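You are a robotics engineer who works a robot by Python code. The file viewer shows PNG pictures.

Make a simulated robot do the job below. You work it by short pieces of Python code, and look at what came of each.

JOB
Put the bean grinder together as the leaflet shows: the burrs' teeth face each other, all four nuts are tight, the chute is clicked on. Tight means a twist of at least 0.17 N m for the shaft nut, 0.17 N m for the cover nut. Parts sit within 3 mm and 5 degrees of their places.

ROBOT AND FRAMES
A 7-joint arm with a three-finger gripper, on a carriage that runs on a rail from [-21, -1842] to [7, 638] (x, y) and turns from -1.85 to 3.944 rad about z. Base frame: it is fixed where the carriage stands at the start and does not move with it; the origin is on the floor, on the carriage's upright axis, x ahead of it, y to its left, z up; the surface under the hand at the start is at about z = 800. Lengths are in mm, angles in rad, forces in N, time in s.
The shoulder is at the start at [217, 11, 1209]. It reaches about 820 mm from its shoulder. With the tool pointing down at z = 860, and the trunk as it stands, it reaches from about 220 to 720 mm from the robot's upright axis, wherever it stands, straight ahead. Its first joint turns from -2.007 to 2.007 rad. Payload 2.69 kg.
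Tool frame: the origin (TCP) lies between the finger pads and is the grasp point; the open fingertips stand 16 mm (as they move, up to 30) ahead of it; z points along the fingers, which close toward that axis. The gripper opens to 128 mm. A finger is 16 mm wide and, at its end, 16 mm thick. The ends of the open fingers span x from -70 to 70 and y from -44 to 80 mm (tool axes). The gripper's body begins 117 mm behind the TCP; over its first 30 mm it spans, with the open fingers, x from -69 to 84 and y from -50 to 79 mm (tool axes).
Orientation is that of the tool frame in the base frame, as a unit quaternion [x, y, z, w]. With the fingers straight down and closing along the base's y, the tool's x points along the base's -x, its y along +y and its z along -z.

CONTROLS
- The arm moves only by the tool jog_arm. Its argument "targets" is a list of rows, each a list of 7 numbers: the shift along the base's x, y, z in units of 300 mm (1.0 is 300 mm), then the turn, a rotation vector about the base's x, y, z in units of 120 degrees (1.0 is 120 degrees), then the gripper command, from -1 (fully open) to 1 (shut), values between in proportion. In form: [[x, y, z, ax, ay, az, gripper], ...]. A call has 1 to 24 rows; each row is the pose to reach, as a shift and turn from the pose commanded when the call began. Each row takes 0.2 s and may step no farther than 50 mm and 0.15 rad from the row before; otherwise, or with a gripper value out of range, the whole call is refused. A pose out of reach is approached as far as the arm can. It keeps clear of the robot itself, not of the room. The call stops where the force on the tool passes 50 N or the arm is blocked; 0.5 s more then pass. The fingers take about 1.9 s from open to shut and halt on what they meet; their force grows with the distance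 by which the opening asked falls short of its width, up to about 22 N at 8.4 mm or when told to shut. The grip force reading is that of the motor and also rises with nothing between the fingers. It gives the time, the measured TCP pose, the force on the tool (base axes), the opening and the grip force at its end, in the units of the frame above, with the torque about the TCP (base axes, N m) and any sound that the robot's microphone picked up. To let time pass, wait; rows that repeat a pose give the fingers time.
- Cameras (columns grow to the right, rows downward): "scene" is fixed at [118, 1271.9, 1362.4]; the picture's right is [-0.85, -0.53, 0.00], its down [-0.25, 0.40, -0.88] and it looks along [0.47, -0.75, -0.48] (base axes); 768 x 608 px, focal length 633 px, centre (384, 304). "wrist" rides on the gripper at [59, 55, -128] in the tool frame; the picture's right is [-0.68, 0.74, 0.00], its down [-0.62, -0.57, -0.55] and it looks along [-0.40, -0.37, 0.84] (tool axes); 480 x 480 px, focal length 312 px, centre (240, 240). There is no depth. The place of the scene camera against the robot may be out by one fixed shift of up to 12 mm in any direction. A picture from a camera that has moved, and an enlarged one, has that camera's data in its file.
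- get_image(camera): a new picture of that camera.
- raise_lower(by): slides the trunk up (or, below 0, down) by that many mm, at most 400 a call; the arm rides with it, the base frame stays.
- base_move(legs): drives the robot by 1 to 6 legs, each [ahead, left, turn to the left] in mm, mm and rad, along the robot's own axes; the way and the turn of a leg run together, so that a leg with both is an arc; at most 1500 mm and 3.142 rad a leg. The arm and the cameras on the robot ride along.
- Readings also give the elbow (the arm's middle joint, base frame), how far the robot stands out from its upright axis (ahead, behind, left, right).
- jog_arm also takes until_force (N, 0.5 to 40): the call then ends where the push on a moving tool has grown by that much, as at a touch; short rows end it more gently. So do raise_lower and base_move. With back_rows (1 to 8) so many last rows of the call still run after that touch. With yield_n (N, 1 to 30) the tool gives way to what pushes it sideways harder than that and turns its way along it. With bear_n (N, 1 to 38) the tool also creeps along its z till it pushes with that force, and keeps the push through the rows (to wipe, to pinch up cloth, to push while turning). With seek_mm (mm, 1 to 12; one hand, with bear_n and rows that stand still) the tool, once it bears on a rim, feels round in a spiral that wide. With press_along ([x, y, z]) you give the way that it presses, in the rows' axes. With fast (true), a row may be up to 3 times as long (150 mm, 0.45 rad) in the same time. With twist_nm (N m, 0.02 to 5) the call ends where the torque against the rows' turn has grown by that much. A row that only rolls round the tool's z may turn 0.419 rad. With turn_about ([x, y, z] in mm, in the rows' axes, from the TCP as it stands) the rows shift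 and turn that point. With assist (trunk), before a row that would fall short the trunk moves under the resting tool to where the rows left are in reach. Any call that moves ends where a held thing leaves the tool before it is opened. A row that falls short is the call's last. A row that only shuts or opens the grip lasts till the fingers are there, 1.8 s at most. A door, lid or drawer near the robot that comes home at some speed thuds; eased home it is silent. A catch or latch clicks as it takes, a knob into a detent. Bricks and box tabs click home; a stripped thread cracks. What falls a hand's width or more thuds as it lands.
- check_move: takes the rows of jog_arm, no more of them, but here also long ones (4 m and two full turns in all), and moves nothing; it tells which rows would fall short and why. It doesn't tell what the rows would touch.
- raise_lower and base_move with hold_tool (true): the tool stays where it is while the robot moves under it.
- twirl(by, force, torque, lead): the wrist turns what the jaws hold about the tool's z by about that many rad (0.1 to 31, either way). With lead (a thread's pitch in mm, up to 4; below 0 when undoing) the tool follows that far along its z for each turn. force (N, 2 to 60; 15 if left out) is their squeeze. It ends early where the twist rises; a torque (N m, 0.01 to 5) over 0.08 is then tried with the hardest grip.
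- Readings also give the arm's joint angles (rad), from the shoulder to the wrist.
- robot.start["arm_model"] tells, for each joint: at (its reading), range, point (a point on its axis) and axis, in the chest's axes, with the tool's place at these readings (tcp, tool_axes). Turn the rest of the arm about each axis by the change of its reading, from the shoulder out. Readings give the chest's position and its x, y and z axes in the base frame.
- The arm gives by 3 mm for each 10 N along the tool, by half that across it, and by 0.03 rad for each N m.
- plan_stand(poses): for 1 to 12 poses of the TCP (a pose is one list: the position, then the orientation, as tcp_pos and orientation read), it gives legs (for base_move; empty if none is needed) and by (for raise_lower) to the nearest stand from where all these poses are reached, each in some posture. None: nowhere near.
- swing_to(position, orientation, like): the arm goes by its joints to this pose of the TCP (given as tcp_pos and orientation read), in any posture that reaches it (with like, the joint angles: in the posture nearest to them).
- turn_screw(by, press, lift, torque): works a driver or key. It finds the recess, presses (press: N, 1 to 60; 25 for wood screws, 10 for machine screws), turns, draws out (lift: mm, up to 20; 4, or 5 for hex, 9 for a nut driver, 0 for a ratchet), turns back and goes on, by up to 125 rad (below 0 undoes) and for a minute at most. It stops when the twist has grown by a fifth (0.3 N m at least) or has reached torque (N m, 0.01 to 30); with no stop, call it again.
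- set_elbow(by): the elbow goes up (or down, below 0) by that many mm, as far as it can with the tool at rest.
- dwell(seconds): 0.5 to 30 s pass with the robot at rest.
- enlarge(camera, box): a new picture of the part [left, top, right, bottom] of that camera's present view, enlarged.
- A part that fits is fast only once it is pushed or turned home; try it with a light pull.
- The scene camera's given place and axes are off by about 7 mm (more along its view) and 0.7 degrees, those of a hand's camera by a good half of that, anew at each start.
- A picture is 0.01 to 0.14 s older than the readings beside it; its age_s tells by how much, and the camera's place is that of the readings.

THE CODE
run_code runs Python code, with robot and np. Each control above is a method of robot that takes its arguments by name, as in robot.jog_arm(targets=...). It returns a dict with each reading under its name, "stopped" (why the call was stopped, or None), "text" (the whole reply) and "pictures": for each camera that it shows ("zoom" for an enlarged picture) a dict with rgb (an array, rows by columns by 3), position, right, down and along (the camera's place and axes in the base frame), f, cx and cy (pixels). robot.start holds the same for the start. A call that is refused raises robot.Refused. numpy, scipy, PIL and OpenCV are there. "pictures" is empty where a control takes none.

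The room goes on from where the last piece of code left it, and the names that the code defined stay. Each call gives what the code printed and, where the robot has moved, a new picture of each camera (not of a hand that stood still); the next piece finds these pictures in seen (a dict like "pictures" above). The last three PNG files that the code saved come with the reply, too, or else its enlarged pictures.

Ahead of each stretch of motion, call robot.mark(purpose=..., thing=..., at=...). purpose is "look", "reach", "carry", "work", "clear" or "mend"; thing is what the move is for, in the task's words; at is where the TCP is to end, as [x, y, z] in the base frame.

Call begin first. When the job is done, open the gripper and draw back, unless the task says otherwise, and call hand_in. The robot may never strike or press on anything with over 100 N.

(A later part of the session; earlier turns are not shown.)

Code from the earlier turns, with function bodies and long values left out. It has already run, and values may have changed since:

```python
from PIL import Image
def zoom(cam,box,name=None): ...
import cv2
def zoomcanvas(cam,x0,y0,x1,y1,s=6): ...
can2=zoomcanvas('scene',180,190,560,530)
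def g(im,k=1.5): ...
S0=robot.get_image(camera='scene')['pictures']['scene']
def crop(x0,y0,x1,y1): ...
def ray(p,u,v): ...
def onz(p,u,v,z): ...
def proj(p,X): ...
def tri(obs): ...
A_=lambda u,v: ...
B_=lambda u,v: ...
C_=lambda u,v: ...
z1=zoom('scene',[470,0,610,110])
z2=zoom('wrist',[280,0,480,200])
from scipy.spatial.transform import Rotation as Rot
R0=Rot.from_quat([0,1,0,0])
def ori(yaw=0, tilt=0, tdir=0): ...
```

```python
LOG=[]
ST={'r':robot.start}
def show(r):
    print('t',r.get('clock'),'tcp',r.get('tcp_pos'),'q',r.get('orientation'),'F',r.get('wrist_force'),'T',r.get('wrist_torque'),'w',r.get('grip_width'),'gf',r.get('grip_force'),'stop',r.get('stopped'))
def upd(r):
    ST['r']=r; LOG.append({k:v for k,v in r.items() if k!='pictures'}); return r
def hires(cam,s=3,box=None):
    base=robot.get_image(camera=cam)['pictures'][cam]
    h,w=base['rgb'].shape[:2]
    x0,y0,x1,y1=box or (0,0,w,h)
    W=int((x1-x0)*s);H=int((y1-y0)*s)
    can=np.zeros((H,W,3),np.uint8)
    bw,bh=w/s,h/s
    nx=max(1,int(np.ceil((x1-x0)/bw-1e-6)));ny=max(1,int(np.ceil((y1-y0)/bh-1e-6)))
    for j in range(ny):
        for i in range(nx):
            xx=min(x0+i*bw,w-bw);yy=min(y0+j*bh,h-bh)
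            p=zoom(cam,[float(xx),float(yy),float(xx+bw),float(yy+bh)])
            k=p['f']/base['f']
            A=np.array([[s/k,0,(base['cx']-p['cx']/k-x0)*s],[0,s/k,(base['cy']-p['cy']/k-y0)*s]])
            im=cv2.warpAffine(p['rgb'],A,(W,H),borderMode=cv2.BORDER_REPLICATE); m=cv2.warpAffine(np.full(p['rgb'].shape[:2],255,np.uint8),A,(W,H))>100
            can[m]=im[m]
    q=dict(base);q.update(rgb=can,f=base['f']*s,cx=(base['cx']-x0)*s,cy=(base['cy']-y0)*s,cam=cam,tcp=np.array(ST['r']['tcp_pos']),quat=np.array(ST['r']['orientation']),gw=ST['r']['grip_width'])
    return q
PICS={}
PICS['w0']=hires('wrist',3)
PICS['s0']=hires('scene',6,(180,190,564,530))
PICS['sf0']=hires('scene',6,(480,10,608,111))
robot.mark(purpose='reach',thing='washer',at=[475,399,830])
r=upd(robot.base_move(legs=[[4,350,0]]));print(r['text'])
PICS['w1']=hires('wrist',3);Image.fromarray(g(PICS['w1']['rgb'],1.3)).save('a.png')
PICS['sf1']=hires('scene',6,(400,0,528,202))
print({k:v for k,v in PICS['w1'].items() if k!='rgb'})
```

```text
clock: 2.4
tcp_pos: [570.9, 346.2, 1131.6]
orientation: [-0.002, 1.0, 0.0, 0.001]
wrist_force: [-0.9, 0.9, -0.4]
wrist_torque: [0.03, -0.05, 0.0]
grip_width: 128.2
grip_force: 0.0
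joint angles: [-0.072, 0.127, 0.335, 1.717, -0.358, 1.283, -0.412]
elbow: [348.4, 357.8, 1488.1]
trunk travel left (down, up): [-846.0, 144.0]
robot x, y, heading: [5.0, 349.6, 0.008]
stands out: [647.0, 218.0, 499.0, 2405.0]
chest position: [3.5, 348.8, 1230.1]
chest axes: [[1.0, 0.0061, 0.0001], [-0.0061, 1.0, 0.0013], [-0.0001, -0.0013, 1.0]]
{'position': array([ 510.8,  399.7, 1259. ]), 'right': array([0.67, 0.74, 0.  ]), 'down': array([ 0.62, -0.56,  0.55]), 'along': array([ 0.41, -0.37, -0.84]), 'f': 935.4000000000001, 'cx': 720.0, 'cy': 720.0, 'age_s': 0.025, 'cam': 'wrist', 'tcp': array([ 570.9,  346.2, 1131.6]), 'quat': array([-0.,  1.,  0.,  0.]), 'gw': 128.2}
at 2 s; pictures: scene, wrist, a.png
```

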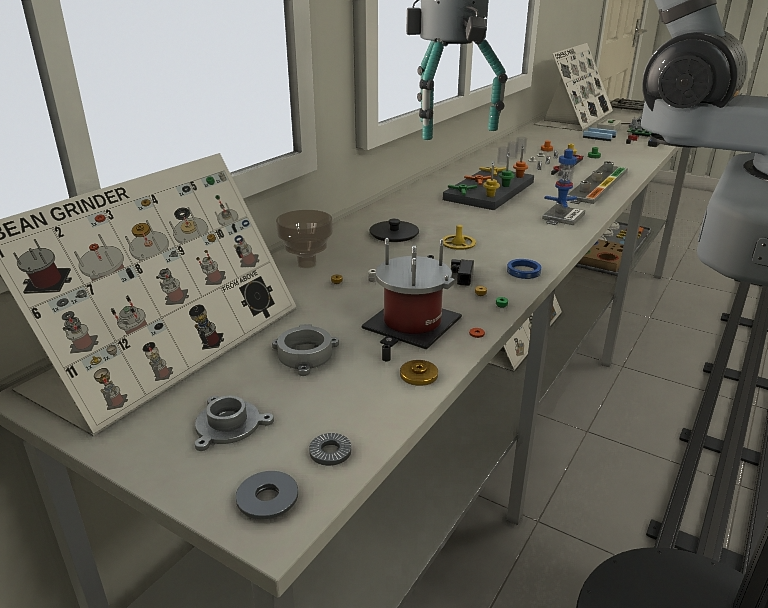

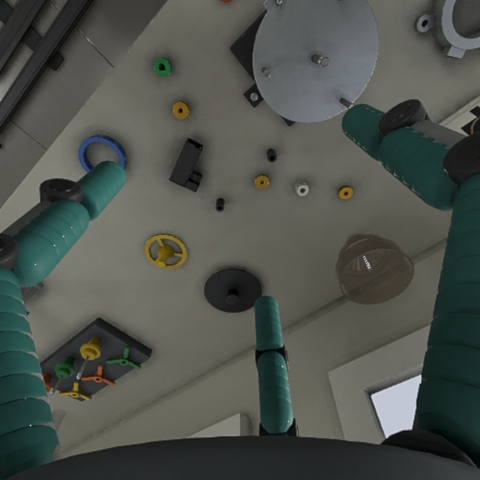

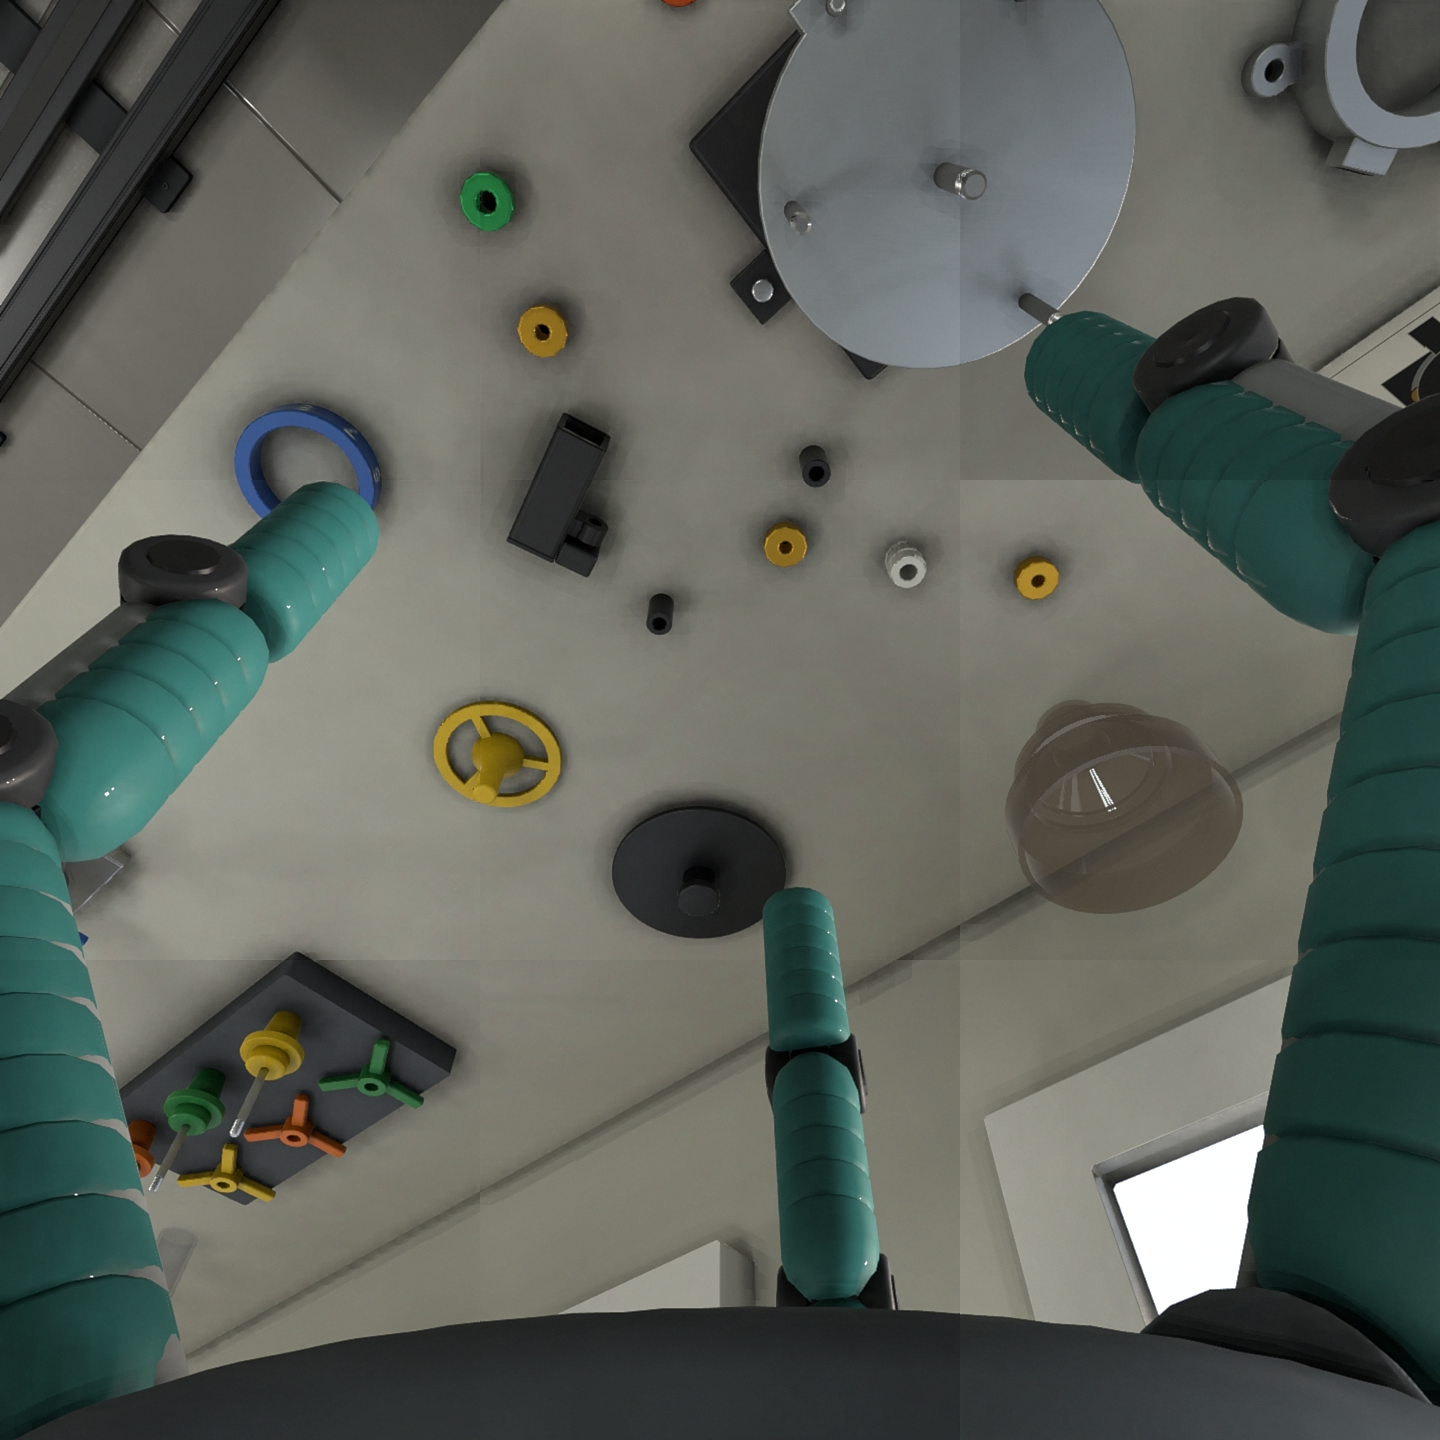

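```python
from scipy.optimize import least_squares
def axes(p):
    M=np.array([p['right'],p['down'],p['along']]).T
    U,_,Vt=np.linalg.svd(M);return U@Vt
def adj(p,dr,dt,local=True):
    M=axes(p);q=dict(p)
    q['position']=p['position']+M@dt
    M2=M@Rot.from_rotvec(dr).as_matrix()
    q['right'],q['down'],q['along']=M2.T
    return q
PICS['S']=dict(S0,cam='scene');PICS['z2']=dict(z2,cam='wrist')
OBS={'gnut':[('w1',487,201),('S',*A_(912,598))],'nut1':[('w1',542,331),('S',*A_(786,531))],
'sp2':[('w1',659,623),('S',*A_(484,338)),('z2',371,79)],'auger':[('w1',908,571),('S',*C_(678,457))],'nut2':[('w1',1038,580),('S',*C_(461,491))],
'guard':[('w1',484,793),('S',*A_(657,155)),('z2',135,302)],'lid':[('w1',698,897),('S',*A_(266,124)),('z2',297,452)],
'shaft':[('w1',974,184),('S',*A_(385,278))],'lug':[('w1',1274,70),('S',*B_(922,177))],'st240':[('w1',801,224),('S',*A_(550,238))],
'st240b':[('w1',794,212),('S',*A_(544,392))],'st0b':[('w1',1028,302),('S',*A_(221,385))],'shaftb':[('w1',948,177),('S',*A_(383,428))],'pin':[('w1',836,5),('S',*A_(581,452))]}
for k in ['w0','sf0','sf1']: Image.fromarray(g(PICS[k]['rgb'],1.3)).save(k+'.png')
for k in['w0','w1']:
    p=PICS[k];R=Rot.from_quat(p['quat']);print(R.inv().apply(p['position']-p['tcp']),R.inv().as_matrix()@axes(p)*100)
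```

```text
[  59.4    52.75 -125.01] [[-67.62 -61.62 -40.39]
 [ 73.68 -56.69 -36.85]
 [ -0.19 -54.67  83.73]]
[  59.63   53.74 -127.52] [[-67.62 -61.71 -40.24]
 [ 73.68 -56.62 -36.97]
 [  0.03 -54.65  83.75]]
at 2 s; pictures: w0.png, sf0.png, sf1.png
```

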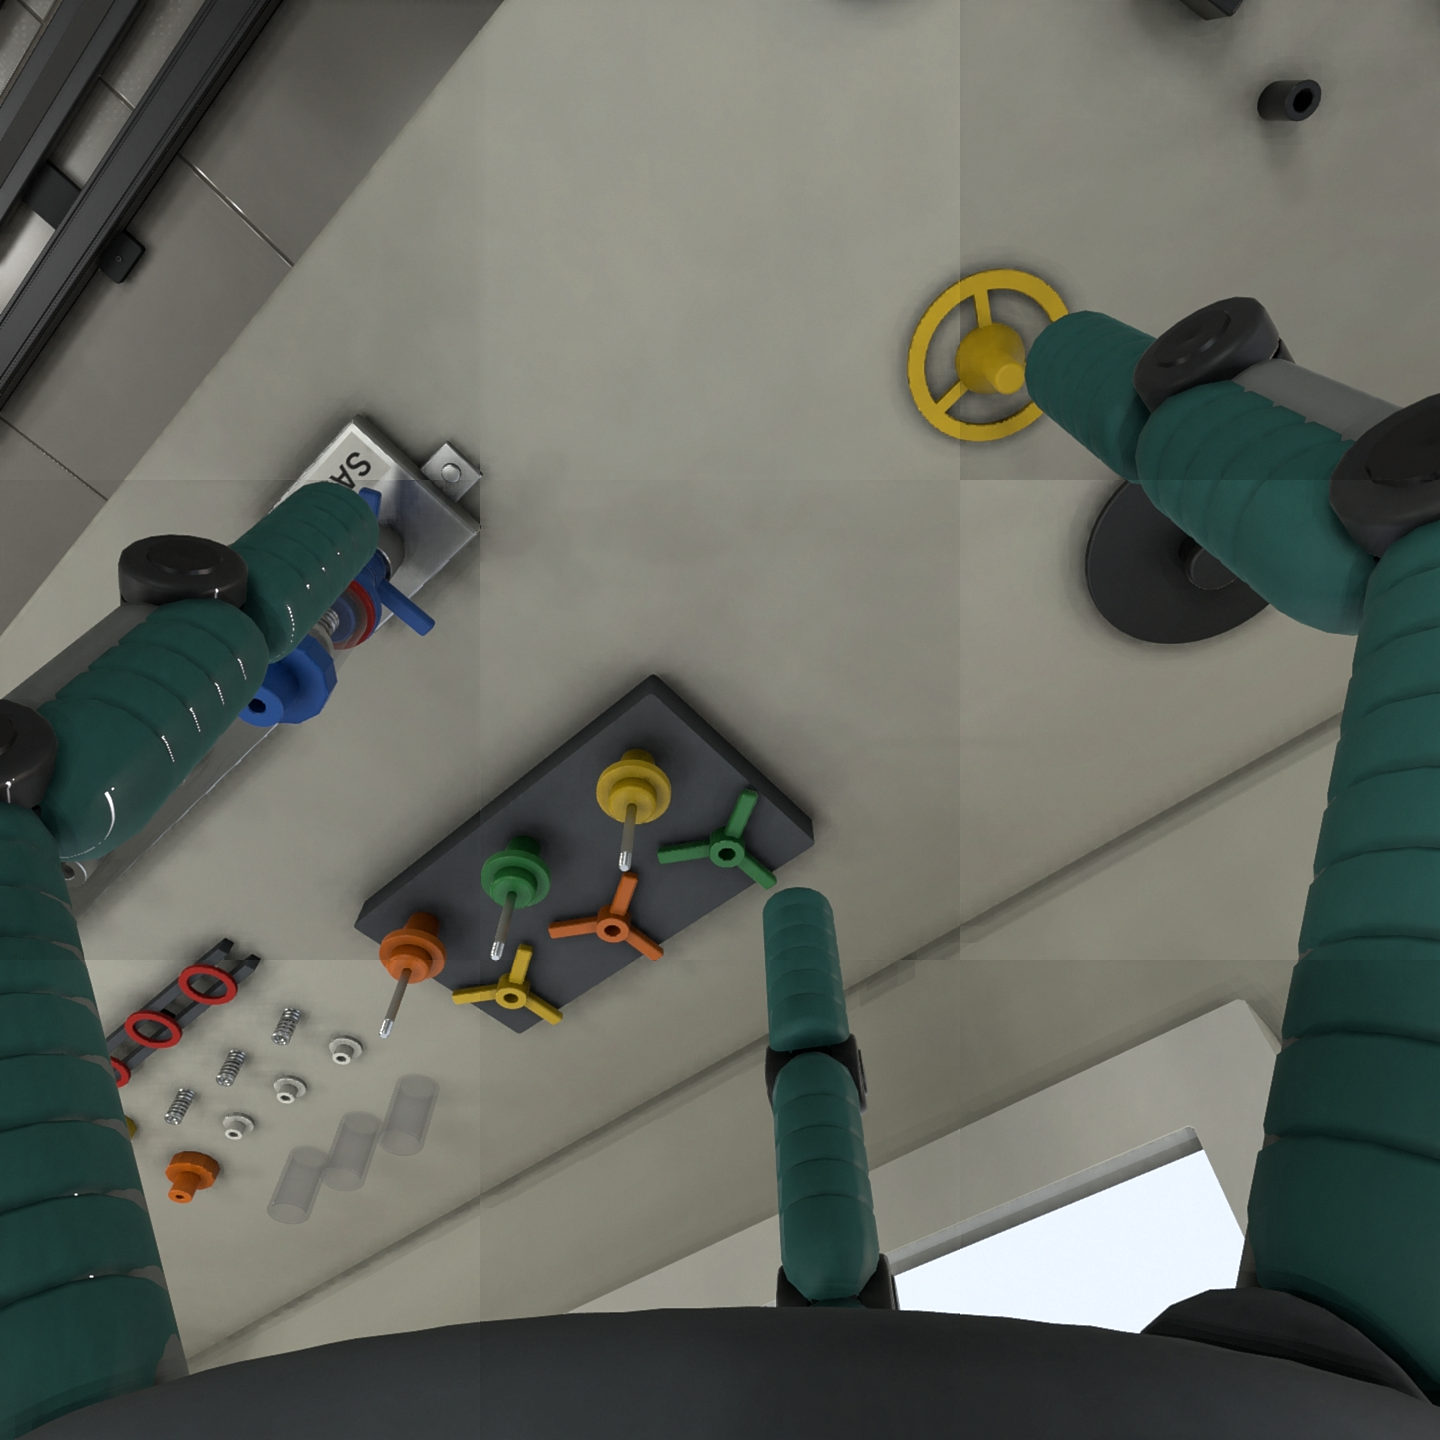

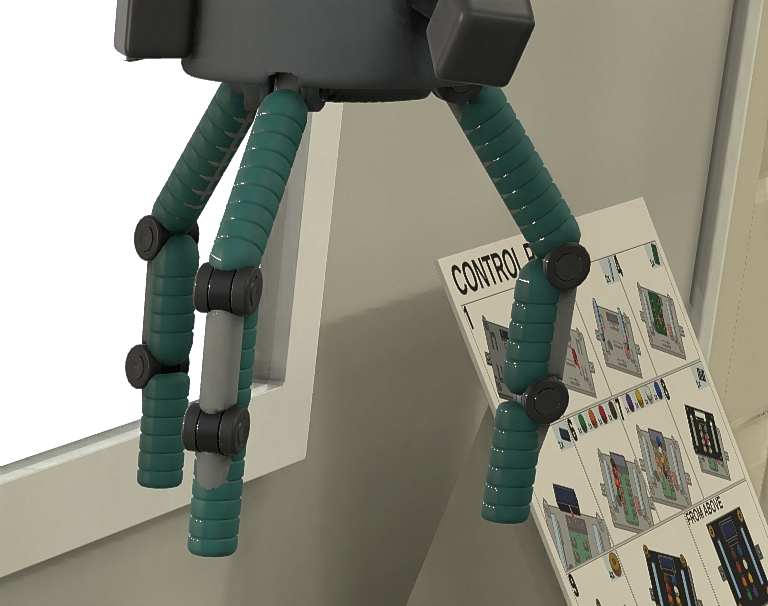

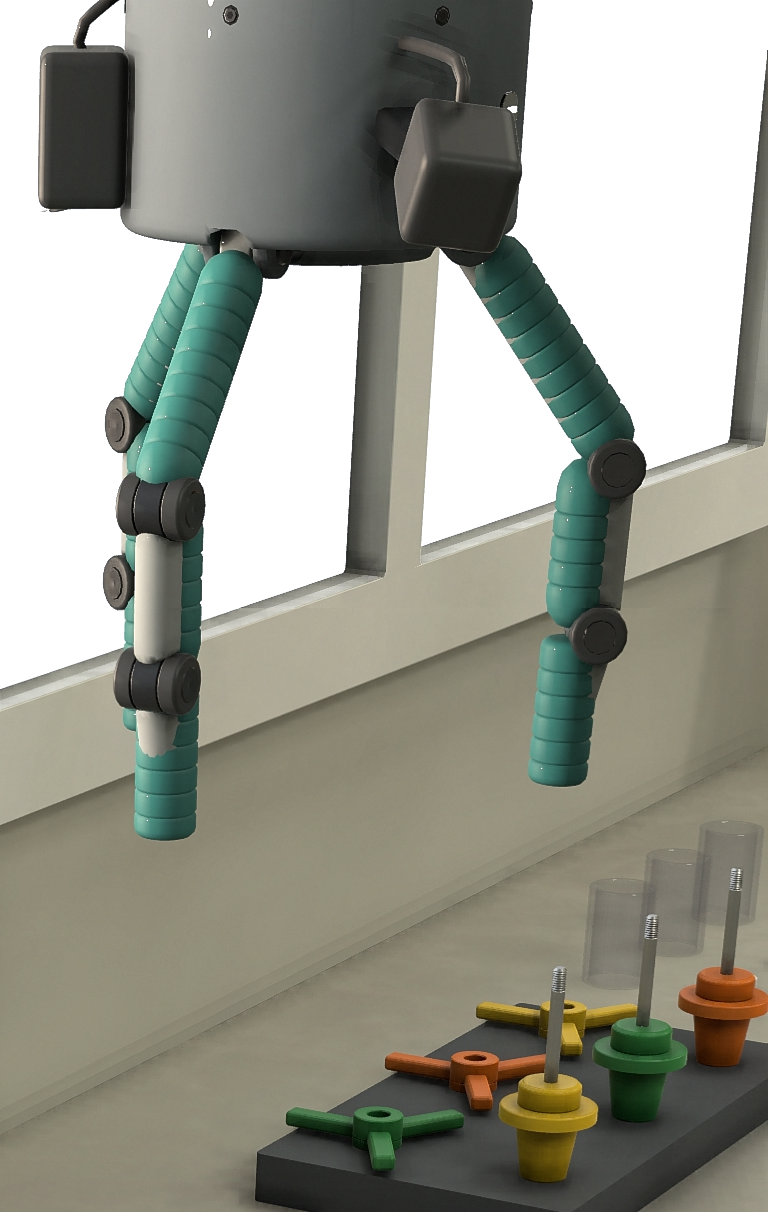

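```python
OBS.update({'gw':[('w0',727,853),('w1',374,1086),('sf1',379,1114)],'ow':[('w0',612,929),('w1',296,1136),('sf1',475,1058)],
'ys':[('w0',624,865),('w1',235,1132),('sf1',559,968)],'gs':[('w0',496,955),('w1',154,1187),('sf1',653,915)]})
def ftool(k,rad,z): a=np.radians(90+120*k);return np.array([rad*np.cos(a),rad*np.sin(a),z])
FOBS=[('sf0',ftool(0,72,16),213,551),('sf0',ftool(2,72,16),506,518),('sf0',ftool(1,72,16),160,484),('sf1',ftool(0,72,16),165,833),('sf1',ftool(2,72,16),558,780)]
CAL={'scene':np.zeros(6),'wrist':np.zeros(6)}
def cal(p,C=None):
    c=(C or CAL)[p['cam']];return adj(p,c[:3]/1000,c[3:])
def BA():
    names=list(OBS);X0=np.array([tri([(cal(PICS[k]),u,v) for k,u,v in OBS[n]])[0] for n in names])
    wk=sorted({k for n in names for k,_,_ in OBS[n] if PICS[k]['cam']=='wrist' and k!='z2'})
    def res(x):
        C={'scene':x[:6],'wrist':x[6:12]};D=x[12:12+6*len(wk)].reshape(-1,6);X=x[12+6*len(wk):].reshape(-1,3)
        P={}
        out=[x[:3]/10,x[3:6]/9,x[6:9]/6,x[9:12]/3.5,(D/[1,1,1,.5,.5,.5]).ravel()]
        for n,Xi in zip(names,X):
            for k,u,v in OBS[n]:
                if k not in P:
                    p=cal(PICS[k],C);kk='w0' if k=='z2' else k
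                    if kk in wk: d=D[wk.index(kk)];p=adj(p,d[:3]/1000,d[3:])
                    P[k]=p
                p=P[k];sc=np.linalg.norm(Xi-p['position'])/p['f']
                out.append((proj(p,Xi)-[u,v])*sc/0.4)
        for k,t,u,v in FOBS:
            p=cal(PICS[k],C);Xi=p['tcp']+Rot.from_quat(p['quat']).apply(t);sc=np.linalg.norm(Xi-p['position'])/p['f']
            out.append((proj(p,Xi)-[u,v])*sc/1.2)
        return np.concatenate(out)
    s=least_squares(res,np.r_[CAL['scene'],CAL['wrist'],np.zeros(6*len(wk)),X0.ravel()],loss='soft_l1')
    CAL['scene']=s.x[:6];CAL['wrist']=s.x[6:12]
    sd=np.sqrt(np.diag(np.linalg.inv(s.jac.T@s.jac)))
    print(CAL,sd[:12],'rms',np.sqrt(np.mean(s.fun**2)))
    return dict(zip(names,s.x[12+6*len(wk):].reshape(-1,3))),s
PT,s=BA()
for k,v in PT.items():print(k,v)
print(s.fun[-10:])
```

```text
{'scene': array([ 5.66,  4.38, -2.38, -2.31, 16.72, -8.02]), 'wrist': array([-8.29, -1.63, -5.42, -2.81,  6.19, -7.53])} [4.07 3.11 4.76 2.64 4.19 6.27 5.02 3.83 3.01 2.78 4.19 4.34] rms 0.8780218909640943
gnut [468.99 295.9  810.25]
nut1 [520.35 274.13 810.11]
sp2 [661.74 213.08 820.58]
auger [728.66 329.71 816.11]
nut2 [782.89 377.33 809.09]
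guard [667.55  66.8  838.7 ]
lid [821.18  93.53 825.89]
shaft [577.09 438.28 942.55]
lug [652.7  568.34 805.48]
st240 [550.02 392.57 944.52]
st240b [550.85 392.16 896.85]
st0b [631.1  437.48 896.96]
shaftb [578.12 438.26 896.99]
pin [515.39 438.13 905.41]
gw [ 794.58 -216.12  834.13]
ow [ 792.8  -316.07  834.37]
ys [ 713.24 -213.66  912.39]
gs [ 711.3  -311.85  913.34]
[ 0.13 -0.41 -0.1  -0.21  0.12 -0.6   0.07  0.24 -0.07  0.73]
at 2 s; pictures: none, as the robot has not moved
```

```python
i=12+12
print(s.fun[:24])
for n in OBS:
    for k,u,v in OBS[n]:
        print(n,k,s.fun[i:i+2]*0.4,end=' | ');i+=2
    print()
# straightness of the table edge in the wrist picture
im=PICS['w1']['rgb'].astype(float).mean(2)
pts=[]
for v in range(5,470,15):
    u0=int(503-(v*0.79));row=cv2.GaussianBlur(im,(0,0),1.5)[v,u0-15:u0+16];d=np.diff(row);j=np.argmax(d);pts.append((u0-15+j+.5,v))
pts=np.array(pts);c=np.polyfit(pts[:,1],pts[:,0],1);print(pts[:,0]-np.polyval(c,pts[:,1]))
```

```text
[ 0.57  0.44 -0.24 -0.26  1.86 -0.89 -1.38 -0.27 -0.9  -0.8   1.77 -2.15 -0.05  0.33  0.26  0.09 -0.07 -0.22 -0.09 -0.38 -0.39 -0.18  0.19  0.09]
gnut w1 [-0.13 -0.03] | gnut S [-0.17  0.01] | 
nut1 w1 [0.09 0.03] | nut1 S [ 0.1 -0. ] | 
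sp2 w1 [ 0.21 -0.05] | sp2 S [ 0.07 -0.1 ] | sp2 z2 [-0.09 -0.01] | 
auger w1 [0.02 0.02] | auger S [0.03 0.01] | 
nut2 w1 [-0.02 -0.01] | nut2 S [-0.02 -0.01] | 
guard w1 [0.4  0.11] | guard S [0.33 0.  ] | guard z2 [-0.04 -0.03] | 
lid w1 [-0.14  0.49] | lid S [0.23 2.31] | lid z2 [0.32 0.05] | 
shaft w1 [0.31 0.14] | shaft S [0.5  0.09] | 
lug w1 [0.01 0.01] | lug S [0.02 0.01] | 
st240 w1 [0.27 0.1 ] | st240 S [0.37 0.05] | 
st240b w1 [-0.4  -0.13] | st240b S [-0.72 -0.06] | 
st0b w1 [-0.21 -0.12] | st0b S [-0.29 -0.09] | 
shaftb w1 [-0.42 -0.16] | shaftb S [-1.04 -0.1 ] | 
pin w1 [0.04 0.02] | pin S [0.06 0.01] | 
gw w0 [-0.    0.18] | gw w1 [-0.39 -0.79] | gw sf1 [-0.74 -0.19] | 
ow w0 [0.   0.06] | ow w1 [-0.19 -0.14] | ow sf1 [-0.25 -0.04] | 
ys w0 [0.03 0.09] | ys w1 [ 0.34 -0.04] | ys sf1 [ 0.7  -0.09] | 
gs w0 [-0.12 -0.51] | gs w1 [0.1  0.76] | gs sf1 [0.01 0.15] | 
[-1.92 -1.88 -0.83 -1.78 -0.74 -0.69 -1.64 -0.6  -0.55 -0.5   3.54  3.59  2.64 -2.32  5.73  1.77  2.82 -1.13  1.91  2.96 -0.99 -0.95 -0.9  -0.85
 -0.81 -0.76 -0.72 -0.67 -1.62 -1.58 -0.53]
at 2 s; pictures: none, as the robot has not moved
```

```python
def circ(c,r,n=72,R=None):
    a=np.linspace(0,2*np.pi,n,endpoint=False);P=np.c_[r*np.cos(a),r*np.sin(a),0*a]
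    if R is not None:P=R.apply(P)
    return P+np.asarray(c,float)
def draw(p,curves,img=None,col=(255,0,0),k=1.4):
    im=g(p['rgb'],k).copy() if img is None else img
    for c in curves:
        uv=proj(p,np.atleast_2d(c))
        for u,v in uv: cv2.circle(im,(int(round((u-.5)*8)),int(round((v-.5)*8))),8,col,-1,cv2.LINE_AA,3)
    return im
TC=np.array([59.2,54.3,-127.6]) # nominal camera place in tool frame
Rw=Rot.from_quat(PICS['w1']['quat']).inv().as_matrix()@axes(PICS['w1'])
Rw0=Rot.from_quat(PICS['w0']['quat']).inv().as_matrix()@axes(PICS['w0'])
RW=Rot.from_matrix([Rw,Rw0]).mean().as_matrix()
def toolcam(p,c=None):
    q=dict(p);q['position']=TC.copy();q['right'],q['down'],q['along']=RW.T
    c=CAL['wrist'] if c is None else c
    return adj(q,c[:3]/1000,c[3:])
cur=[circ(ftool(k,72,z),8,40) for k in range(3) for z in (16,-5)]
im=draw(toolcam(PICS['w1'],np.zeros(6)),cur)
im=draw(toolcam(PICS['w1']),cur,im,(255,255,0))
Image.fromarray(im[250:1150,150:1250]).save('a.png')
```

```text
at 2 s; pictures: a.png
```

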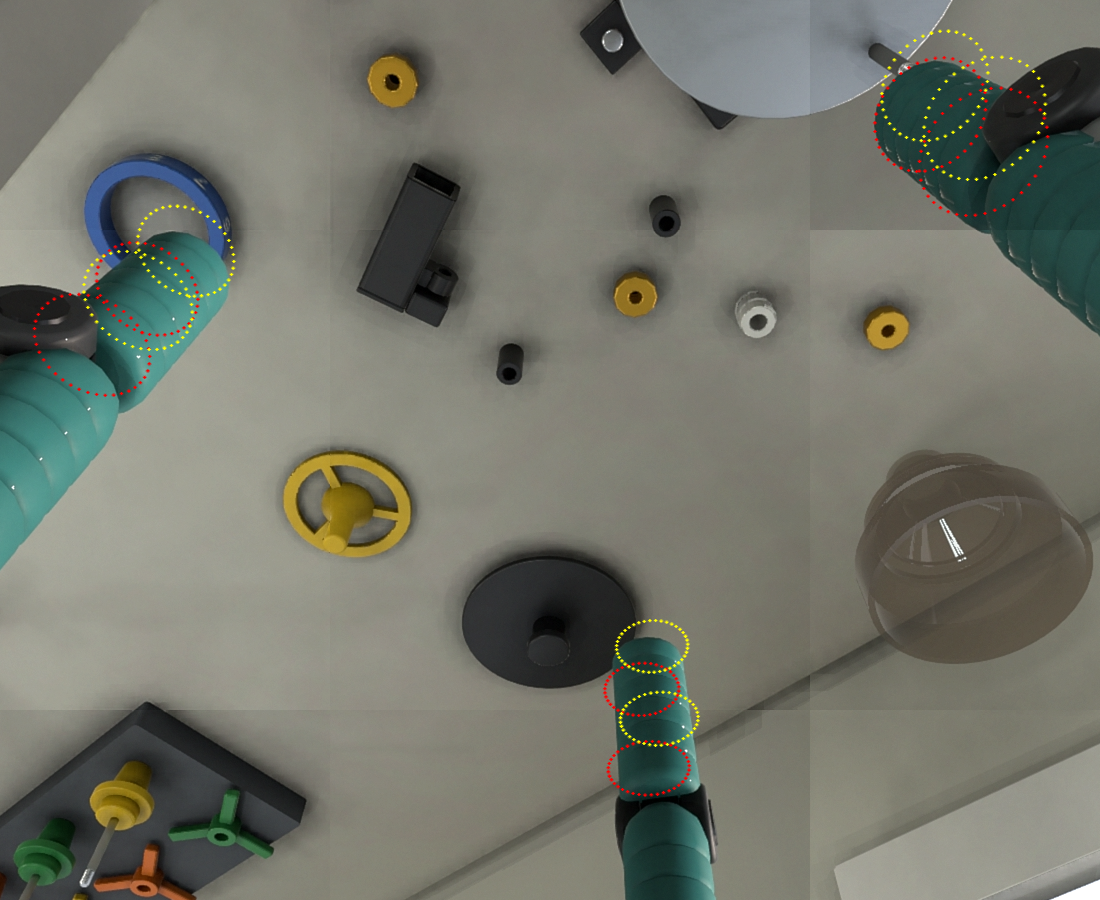

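View /workdir/runs/start0/a.png

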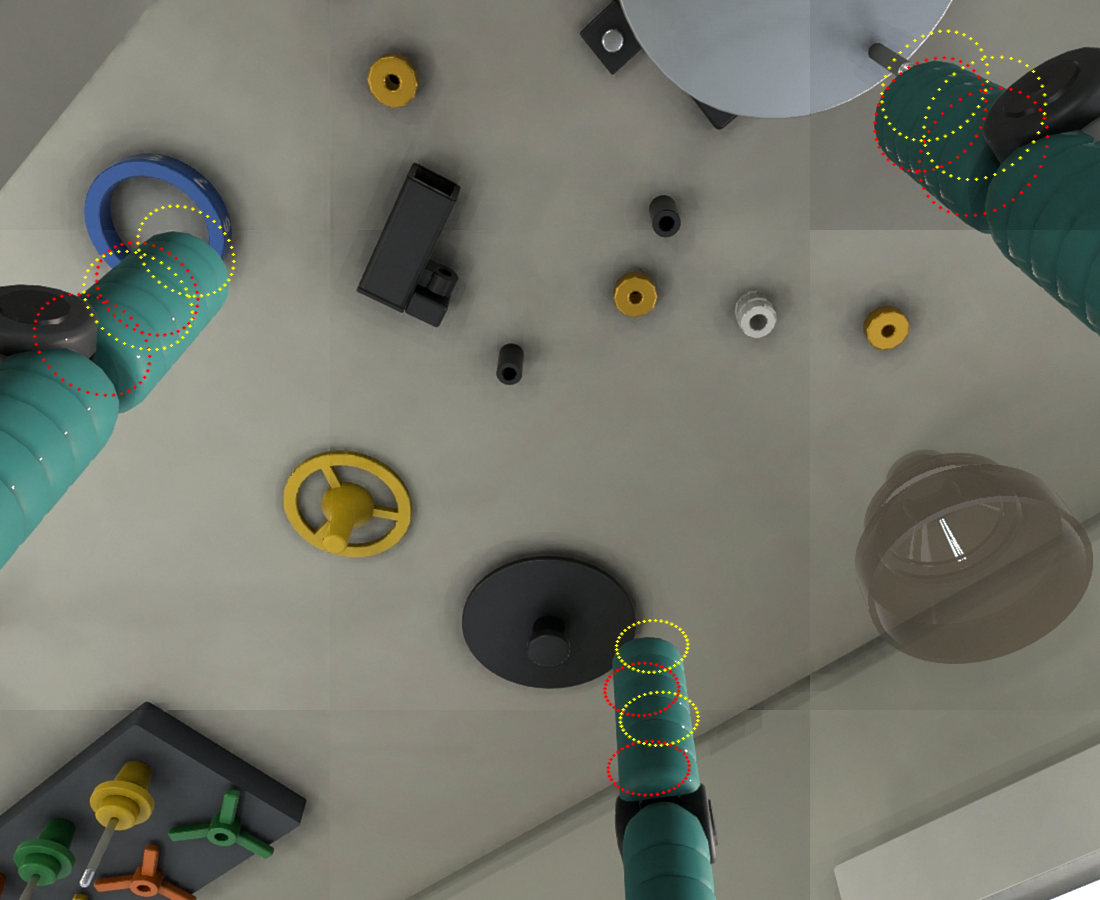

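```python
def tealpts(p):
    im=cv2.GaussianBlur(p['rgb'].astype(np.float32),(0,0),1.0)
    R_,G_,B_c=im[...,0],im[...,1],im[...,2]
    m=((G_-R_)/(G_+R_+10)>0.13)&(G_>B_c-3)&(B_c>R_)&((G_-B_c)<0.35*G_)
    m=cv2.morphologyEx(m.astype(np.uint8),cv2.MORPH_CLOSE,np.ones((7,7),np.uint8))
    cs,_=cv2.findContours(m,cv2.RETR_EXTERNAL,cv2.CHAIN_APPROX_NONE)
    return np.concatenate([c[:,0,:] for c in cs if len(c)>100]).astype(float)+0.5
def rays(p,uv):
    d=p['along'][None]+np.outer((uv[:,0]-p['cx'])/p['f'],p['right'])+np.outer((uv[:,1]-p['cy'])/p['f'],p['down'])
    return d/np.linalg.norm(d,axis=1)[:,None]
def fsdf(o,d,tip,rf=8,rc=2.):
    t0=(tip-o)@d.T;ts=t0[:,None]+np.linspace(-45,15,241)[None]
    P=o+d[:,None,:]*ts[...,None]-tip
    a=np.hypot(P[...,0],P[...,1])-(rf-rc);b=P[...,2]+rc
    sd=np.hypot(np.maximum(a,0),np.maximum(b,0))+np.minimum(np.maximum(a,b),0)-rc
    j=sd.argmin(1);return sd.min(1),P[np.arange(len(j)),j,2]
tp=tealpts(PICS['w1'])
FS=[]
for k,(c,rad) in enumerate([((1065,360),85),((797,915),80),((335,525),85)]):
    q=tp[np.linalg.norm(tp-c,axis=1)<rad][::6];FS.append(q)
im=g(PICS['w1']['rgb']).copy()
for q in FS:
    for u,v in q:cv2.circle(im,(int(u),int(v)),1,(255,0,0),-1)
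Image.fromarray(im[250:1150,150:1250]).save('a.png')
def fres(c,rad=72,z=16,rf=8):
    p=toolcam(PICS['w1'],c)
    return np.concatenate([fsdf(p['position'],rays(p,FS[k]),ftool(k,rad,z),rf)[0] for k in range(3)])
for free in (0,1):
    s=least_squares(lambda x:np.r_[fres(x[:6],72+x[6]*free,16,8+x[7])/0.3,x[:3]/6,x[3:6]/3.5,x[6:]/2],np.zeros(8),loss='soft_l1',diff_step=1e-3,x_scale=1)
    print(s.x,np.std(s.fun[:-8])*.3)
```

```text
[-5.3  -2.69 -5.73 -1.7   3.71 -9.8   0.   -0.37] 1.1882842129658102
[  0.73  -0.78  -4.25  -0.44  -7.55 130.41 -58.49  -6.58] 0.22264769400033124
at 2 s; pictures: a.png
```

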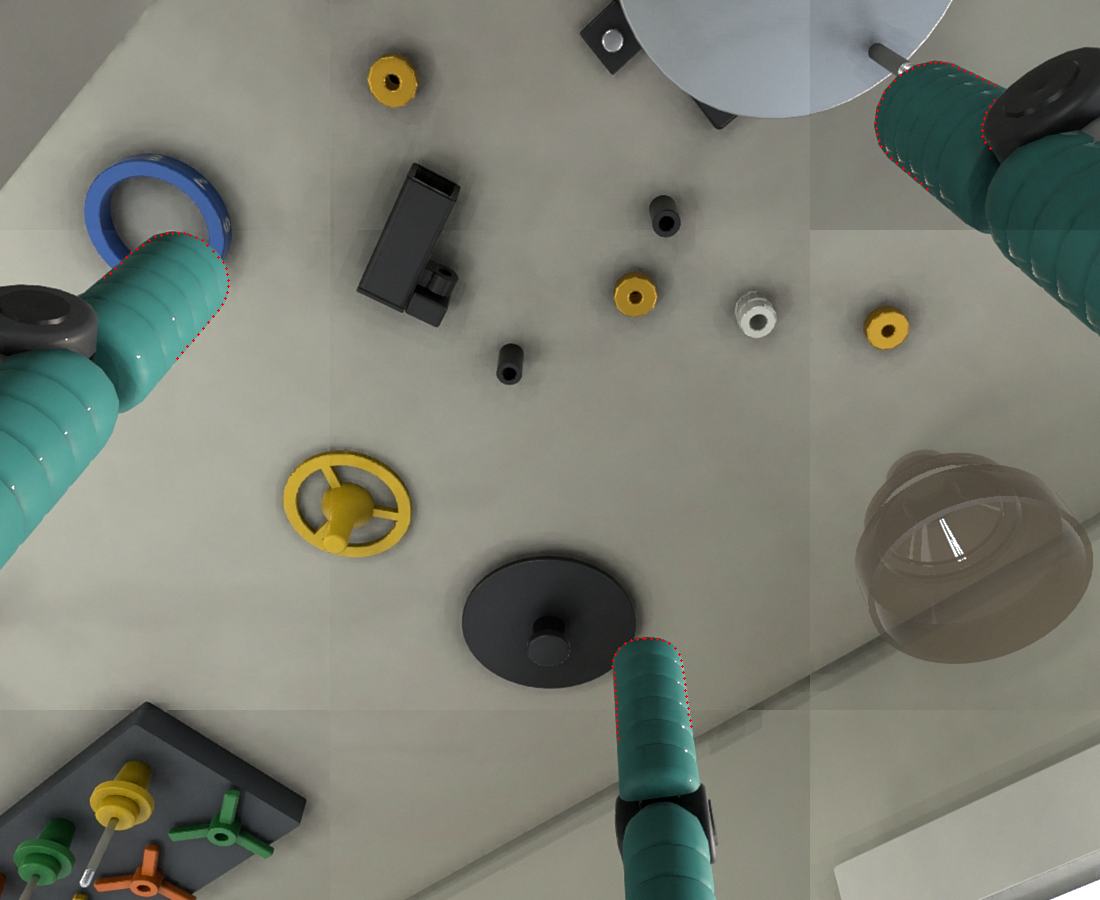

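```python
FS[0]=FS[0][~((FS[0][:,0]>1120)&(FS[0][:,1]>336))]
for free in (0,1):
    s=least_squares(lambda x:np.r_[fres(x[:6],72+x[6]*free,16,8+x[7]*free)/0.3,x[:3]/6,x[3:6]/3.5,x[6:]/.5],np.zeros(8)+.01,loss='linear',x_scale=1)
    print(s.x,np.std(s.fun[:-8])*.3)
    print(s.fun[:-8]*.3)
```

```text
[-6.22  5.26 -3.49 -3.22  3.16 -9.06  0.    0.  ] 0.20470992242308325
[-0.15 -0.24 -0.1  -0.13 -0.05  0.01  0.07  0.05  0.16 -0.02  0.04  0.06  0.02  0.08 -0.06 -0.09 -0.15 -0.07 -0.2  -0.13 -0.2  -0.27 -0.33 -0.39
 -0.45 -0.42 -0.08 -0.11 -0.14 -0.17 -0.21 -0.35 -0.39 -0.34 -0.29 -0.25 -0.24  0.05  0.08  0.29  0.3   0.25  0.11 -0.04 -0.05 -0.45 -0.37 -0.52
 -0.44 -0.36 -0.5  -0.43 -0.35 -0.49 -0.42 -0.34 -0.48 -0.2  -0.23 -0.47 -0.29 -0.32 -0.35 -0.38 -0.2  -0.23 -0.26 -0.29 -0.3  -0.2  -0.07  0.02
  0.07 -0.06 -0.01  0.01 -0.21 -0.39 -0.27 -0.42 -0.45 -0.28 -0.   -0.04 -0.19 -0.13 -0.17 -0.01 -0.7  -0.65 -0.6  -0.44 -0.39 -0.33 -0.28 -0.22
 -0.16 -0.21 -0.2  -0.13 -0.07 -0.01  0.02  0.18  0.16 -0.09 -0.09 -0.02  0.18  0.12  0.03  0.06 -0.14 -0.22]
[-3.08  3.26 -3.75 -2.81  3.99 -8.48 -0.47 -0.37] 0.12663673839616224
[-0.08 -0.2  -0.08 -0.14 -0.09 -0.05  0.   -0.02  0.09 -0.07 -0.    0.03  0.02  0.11  0.    0.01  0.    0.13  0.06  0.17  0.11  0.05 -0.01 -0.07
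 -0.13 -0.09  0.19  0.16  0.14  0.11  0.08 -0.06 -0.09 -0.09 -0.09 -0.09 -0.13 -0.05 -0.01  0.21  0.27  0.28  0.23  0.18  0.26 -0.12 -0.04 -0.19
 -0.11 -0.04 -0.18 -0.11 -0.04 -0.18 -0.11 -0.04 -0.17  0.12  0.08 -0.15  0.02 -0.01 -0.04 -0.08  0.1   0.07  0.04  0.   -0.03 -0.02  0.    0.01
  0.02 -0.15 -0.11 -0.09 -0.12 -0.25 -0.08 -0.15 -0.13  0.03  0.3   0.25  0.1   0.15  0.1   0.25 -0.3  -0.26 -0.22 -0.06 -0.02  0.03  0.07  0.12
  0.17  0.1   0.04  0.04  0.05  0.06  0.05  0.18  0.14 -0.14 -0.15 -0.09  0.12  0.07  0.    0.04 -0.13 -0.17]
at 2 s; pictures: none, as the robot has not moved
```

```python
OBS['lid']=[('w1',698,897),('z2',297,452)]; del OBS['shaftb']
TOBS=[] # (pic, tool point, u, v) extra
def BA(fw=1.):
    names=list(OBS);X0=np.array([tri([(cal(PICS[k]),u,v) for k,u,v in OBS[n]])[0] for n in names])
    wk=sorted({k for n in names for k,_,_ in OBS[n] if PICS[k]['cam']=='wrist' and k!='z2'})
    def res(x):
        C={'scene':x[:6],'wrist':x[6:12]};D=x[12:12+6*len(wk)].reshape(-1,6);X=x[12+6*len(wk):].reshape(-1,3)
        P={}
        out=[x[:3]/10,x[3:6]/9,x[6:9]/6,x[9:12]/5,(D/[1,1,1,.6,.6,.6]).ravel()]
        for n,Xi in zip(names,X):
            for k,u,v in OBS[n]:
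                if k not in P:
                    p=cal(PICS[k],C);kk='w0' if k=='z2' else k
                    if kk in wk: d=D[wk.index(kk)];p=adj(p,d[:3]/1000,d[3:])
                    P[k]=p
                p=P[k];sc=np.linalg.norm(Xi-p['position'])/p['f']
                out.append((proj(p,Xi)-[u,v])*sc/0.3)
        key=tuple(x[6:12])
        if key not in cache: cache[key]=fres(x[6:12],71.8,16,7.7)/0.8*fw
        out.append(cache[key])
        for k,t,u,v in FOBS:
            p=cal(PICS[k],C);Xi=p['tcp']+Rot.from_quat(p['quat']).apply(t);sc=np.linalg.norm(Xi-p['position'])/p['f']
            out.append((proj(p,Xi)-[u,v])*sc/1.2)
        return np.concatenate(out)
    cache={}
    s=least_squares(res,np.r_[CAL['scene'],CAL['wrist'],np.zeros(6*len(wk)),X0.ravel()],loss='soft_l1',max_nfev=25)
    CAL['scene']=s.x[:6];CAL['wrist']=s.x[6:12]
    sd=np.sqrt(np.diag(np.linalg.inv(s.jac.T@s.jac)))
    print(CAL,sd[:12],'rms',np.sqrt(np.mean(s.fun**2)))
    return dict(zip(names,s.x[12+6*len(wk):].reshape(-1,3))),s
PT,s=BA()
for k,v in PT.items():print(k,v)
Sc=cal(PICS['S'])
from scipy.ndimage import map_coordinates
def edgepts(p,c,r,rng=6,arc=(0,360),n=90,R=None,sig=1.2):
    a=np.radians(np.linspace(arc[0],arc[1],n,endpoint=False));U=np.c_[np.cos(a),np.sin(a),0*a]
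    if R is not None:U=R.apply(U)
    uv=proj(p,c+r*U);nv=proj(p,c+(r+.1)*U)-uv
    tv=np.gradient(uv,axis=0);nn=np.c_[tv[:,1],-tv[:,0]];nn/=np.linalg.norm(nn,axis=1)[:,None];nn*=np.sign((nn*nv).sum(1))[:,None]
    if 'bl' not in p: p['bl']=cv2.GaussianBlur(p['rgb'].astype(np.float32),(0,0),sig)
    ts=np.arange(-rng,rng+.01,.25);Q=uv[:,None]+nn[:,None]*ts[None,:,None]-.5
    V=np.stack([map_coordinates(p['bl'][...,i],[Q[...,1],Q[...,0]],order=1,mode='nearest') for i in range(3)],-1)
    G=np.linalg.norm(np.gradient(V,axis=1),axis=2);j=G.argmax(1)
    h,w=p['rgb'].shape[:2]
    ok=(j>0)&(j<len(ts)-1)&(G.max(1)>0.35)&(uv[:,0]>3)&(uv[:,1]>3)&(uv[:,0]<w-3)&(uv[:,1]<h-3)
    return (uv+nn*ts[j][:,None])[ok]
def planepts(p,uv,z):
    d=rays(p,uv);return p['position']+d*((z-p['position'][2])/d[:,2])[:,None]
def fitc(p,c,r,rng=(8,4,2.5),arc=(0,360),fixr=False,verbose=None):
    c=np.array(c,float)
    for k in rng:
        uv=edgepts(p,c,r,k,arc);P=planepts(p,uv,c[2])
        s=least_squares(lambda x:np.hypot(P[:,0]-x[0],P[:,1]-x[1])-(r if fixr else x[2]),[c[0],c[1],r],loss='cauchy',f_scale=.2)
        c[:2]=s.x[:2];r=r if fixr else s.x[2]
    if verbose:print(verbose,c,'dia %.2f'%(2*r),'n',len(P),'mad %.2f'%np.median(abs(s.fun)))
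    return c,r
for n,uv in [('pl1',A_(70,770)),('pl2',A_(460,897)),('pl3',A_(671,700))]:print(n,onz(Sc,*uv,797))
```

```text
{'scene': array([ 5.19,  4.67, -3.11, -2.04, 16.82, -8.8 ]), 'wrist': array([-6.98, -2.62, -5.92, -1.72,  3.32, -9.06])} [3.04 2.41 3.21 2.25 3.4  3.97 3.35 2.97 1.78 0.56 0.61 0.32] rms 0.56955613427016
gnut [467.1  298.92 811.58]
nut1 [518.33 277.21 811.4 ]
sp2 [659.42 216.05 821.45]
auger [726.08 332.64 817.19]
nut2 [780.16 380.12 810.1 ]
guard [665.18  70.18 839.63]
lid [818.84  96.77 825.48]
shaft [575.13 440.91 943.43]
lug [650.36 570.6  806.6 ]
st240 [548.13 395.33 945.42]
st240b [548.97 394.96 897.85]
st0b [628.94 440.11 897.88]
pin [513.54 440.77 906.44]
gw [ 791.66 -211.63  835.12]
ow [ 789.87 -311.11  835.44]
ys [ 710.67 -209.16  913.28]
gs [ 708.76 -306.89  914.34]
pl1 [640.66 502.07 797.  ]
pl2 [512.93 502.19 797.  ]
pl3 [512.03 371.88 797.  ]
at 2 s; pictures: none, as the robot has not moved
```

```python
AM=robot.start['arm_model']
def fk(q):
    p=np.array(AM['tcp'],float);R=np.array(AM['tool_axes'],float).T
    for i in range(6,-1,-1):
        ax=np.array(AM['axis'][i],float);ax/=np.linalg.norm(ax);pt=np.array(AM['point'][i],float)
        M=Rot.from_rotvec(ax*(q[i]-AM['at'][i])).as_matrix();p=pt+M@(p-pt);R=M@R
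    return p,R
def meas(r=None):
    r=r or ST['r'];return np.array(r['tcp_pos'],float),Rot.from_quat(r['orientation'])
def gcmd(w): return float(np.clip(1-2*w/128.,-1,1))
CMD={'p':np.array([570.4,345.6,1131.8]),'R':Rot.from_euler('z',0.004)*R0,'g':-1.}
def sync():
    CMD['p'],CMD['R']=meas()
def rows_for(poses):
    return [list((p-CMD['p'])/300)+list((R*CMD['R'].inv()).as_rotvec()/np.radians(120))+[float(gv)] for p,R,gv in poses]
def send(poses,quiet=False,**kw):
    for i in range(0,len(poses),24):
        ch=poses[i:i+24]
        r=upd(robot.jog_arm(targets=[[float(x) for x in row] for row in rows_for(ch)],**kw))
        CMD['p'],CMD['R'],CMD['g']=np.array(ch[-1][0],float),ch[-1][1],ch[-1][2]
        if r['stopped'] or 'bear_n' in kw or 'yield_n' in kw: sync()
        if r['stopped']:break
    if not quiet:
        show(r)
        ex=[l for l in r['text'].split('\n') if l.split(':')[0] not in ('clock','tcp_pos','orientation','wrist_force','wrist_torque','grip_width','grip_force','elbow','trunk travel left (down, up)','robot x, y, heading','stands out','chest position','chest axes')]
        print('   ',' | '.join(ex))
    return r
def plan(wps,step=40,astep=0.135,blend=25,gspan=None):
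    """wps: list of (pos,R or None,width or None); smooth rows through them"""
    P=[CMD['p']];Rs=[CMD['R']];G=[CMD['g']]
    for w in wps:
        P.append(np.array(w[0],float));Rs.append(w[1] if len(w)>1 and w[1] is not None else Rs[-1]);G.append(w[2] if len(w)>2 and w[2] is not None else G[-1])
    # dense samples in 'row time'
    T=[0];
    for i in range(1,len(P)):
        rv=(Rs[i]*Rs[i-1].inv()).magnitude()
        T.append(T[-1]+max(np.linalg.norm(P[i]-P[i-1])/step,rv/astep,abs(G[i]-G[i-1])/0.2,1e-3))
    T=np.array(T);P=np.array(P);G=np.array(G)
    from scipy.spatial.transform import Slerp
    sl=Slerp(T,Rot.concatenate(Rs))
    n=int(np.ceil(T[-1]+0.7));u=np.arange(1,n+1)/n
    ts=np.linspace(0,1,200);v=np.minimum(1,np.minimum(0.45+ts*n*0.55,0.35+(1-ts)*n*0.55));cum=np.cumsum(v);cum=(cum-cum[0])/(cum[-1]-cum[0])
    tt=np.interp(u,ts,cum)*T[-1]
    if np.diff(np.r_[0,tt]).max()>1.08:
        n+=1;u=np.arange(1,n+1)/n;tt=np.interp(u,ts,cum)*T[-1]
    out=[]
    for t in tt:
        t=min(t,T[-1]);h=min(blend/step,t,T[-1]-t);s_=t+np.linspace(-h,h,9)
        out.append((np.array([np.interp(s_,T,P[:,k]).mean() for k in range(3)]),sl(t),np.interp(t,T,G)))
    return out
def go(wps,step=40,astep=0.135,blend=25,hold=0,check=True,**kw):
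    ps=plan(wps,step,astep,blend);ps+= [ps[-1]]*hold
    if check:
        t=robot.check_move(targets=[[float(x) for x in row] for row in rows_for(ps[::-1][::max(1,int(np.ceil(len(ps)/24)))][::-1])])['text']
        ST['chk']=t
        if 'short' in t and 'no row' not in t.lower() and 'none' not in t.lower():
            print('CHECK:',t)
            if check!='warn': return None
    return send(ps,**kw)
def trunk(by,**kw):
    r=upd(robot.raise_lower(by=by,**kw))
    if not kw.get('hold_tool'):CMD['p']=CMD['p']+[0,0,by]
    show(r);return r
def snap(name,s=3,box=None,cam='wrist',save=None,k=1.4):
    p=hires(cam,s,box);p['cmd']=(CMD['p'].copy(),CMD['R']);p['r']={k:v for k,v in ST['r'].items() if k!='pictures'};PICS[name]=p
    if save:Image.fromarray(g(p['rgb'],k)).save(save)
    return p
WASH=onz(Sc,*A_(763,790),802);print(WASH, fitc(cal(PICS['s0']),WASH,13.5,verbose='washer'))
ps=plan([((WASH[0],WASH[1],1000),ori(-30),gcmd(45))])
print(robot.check_move(targets=[[float(x) for x in row] for row in rows_for(ps)]))
r=trunk(-100)
snap('w2',save='a.png');
p=PICS['w2'];R=Rot.from_quat(p['quat']);print(R.inv().apply(p['position']-p['tcp']),p['position'])
```

```text
washer [463.46 413.77 802.  ] dia 26.02 n 88 mad 0.09
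[463.65 413.41 802.  ] (array([463.46, 413.77, 802.  ]), np.float64(13.010036560778053))
{'stopped': None, 'text': 'every row is in reach', 'every row is in reach': '', 'pictures': {}}
t 4.2 tcp [571.0, 345.8, 1032.3] q [-0.004, 1.0, 0.0, 0.0] F [0.1, 0.0, -0.7] T [0.02, 0.0, -0.01] w 128.2 gf 0.0 stop None
[  60.06   55.08 -128.3 ] [ 510.5  400.4 1160.6]
at 4 s; pictures: scene, wrist, a.png
```

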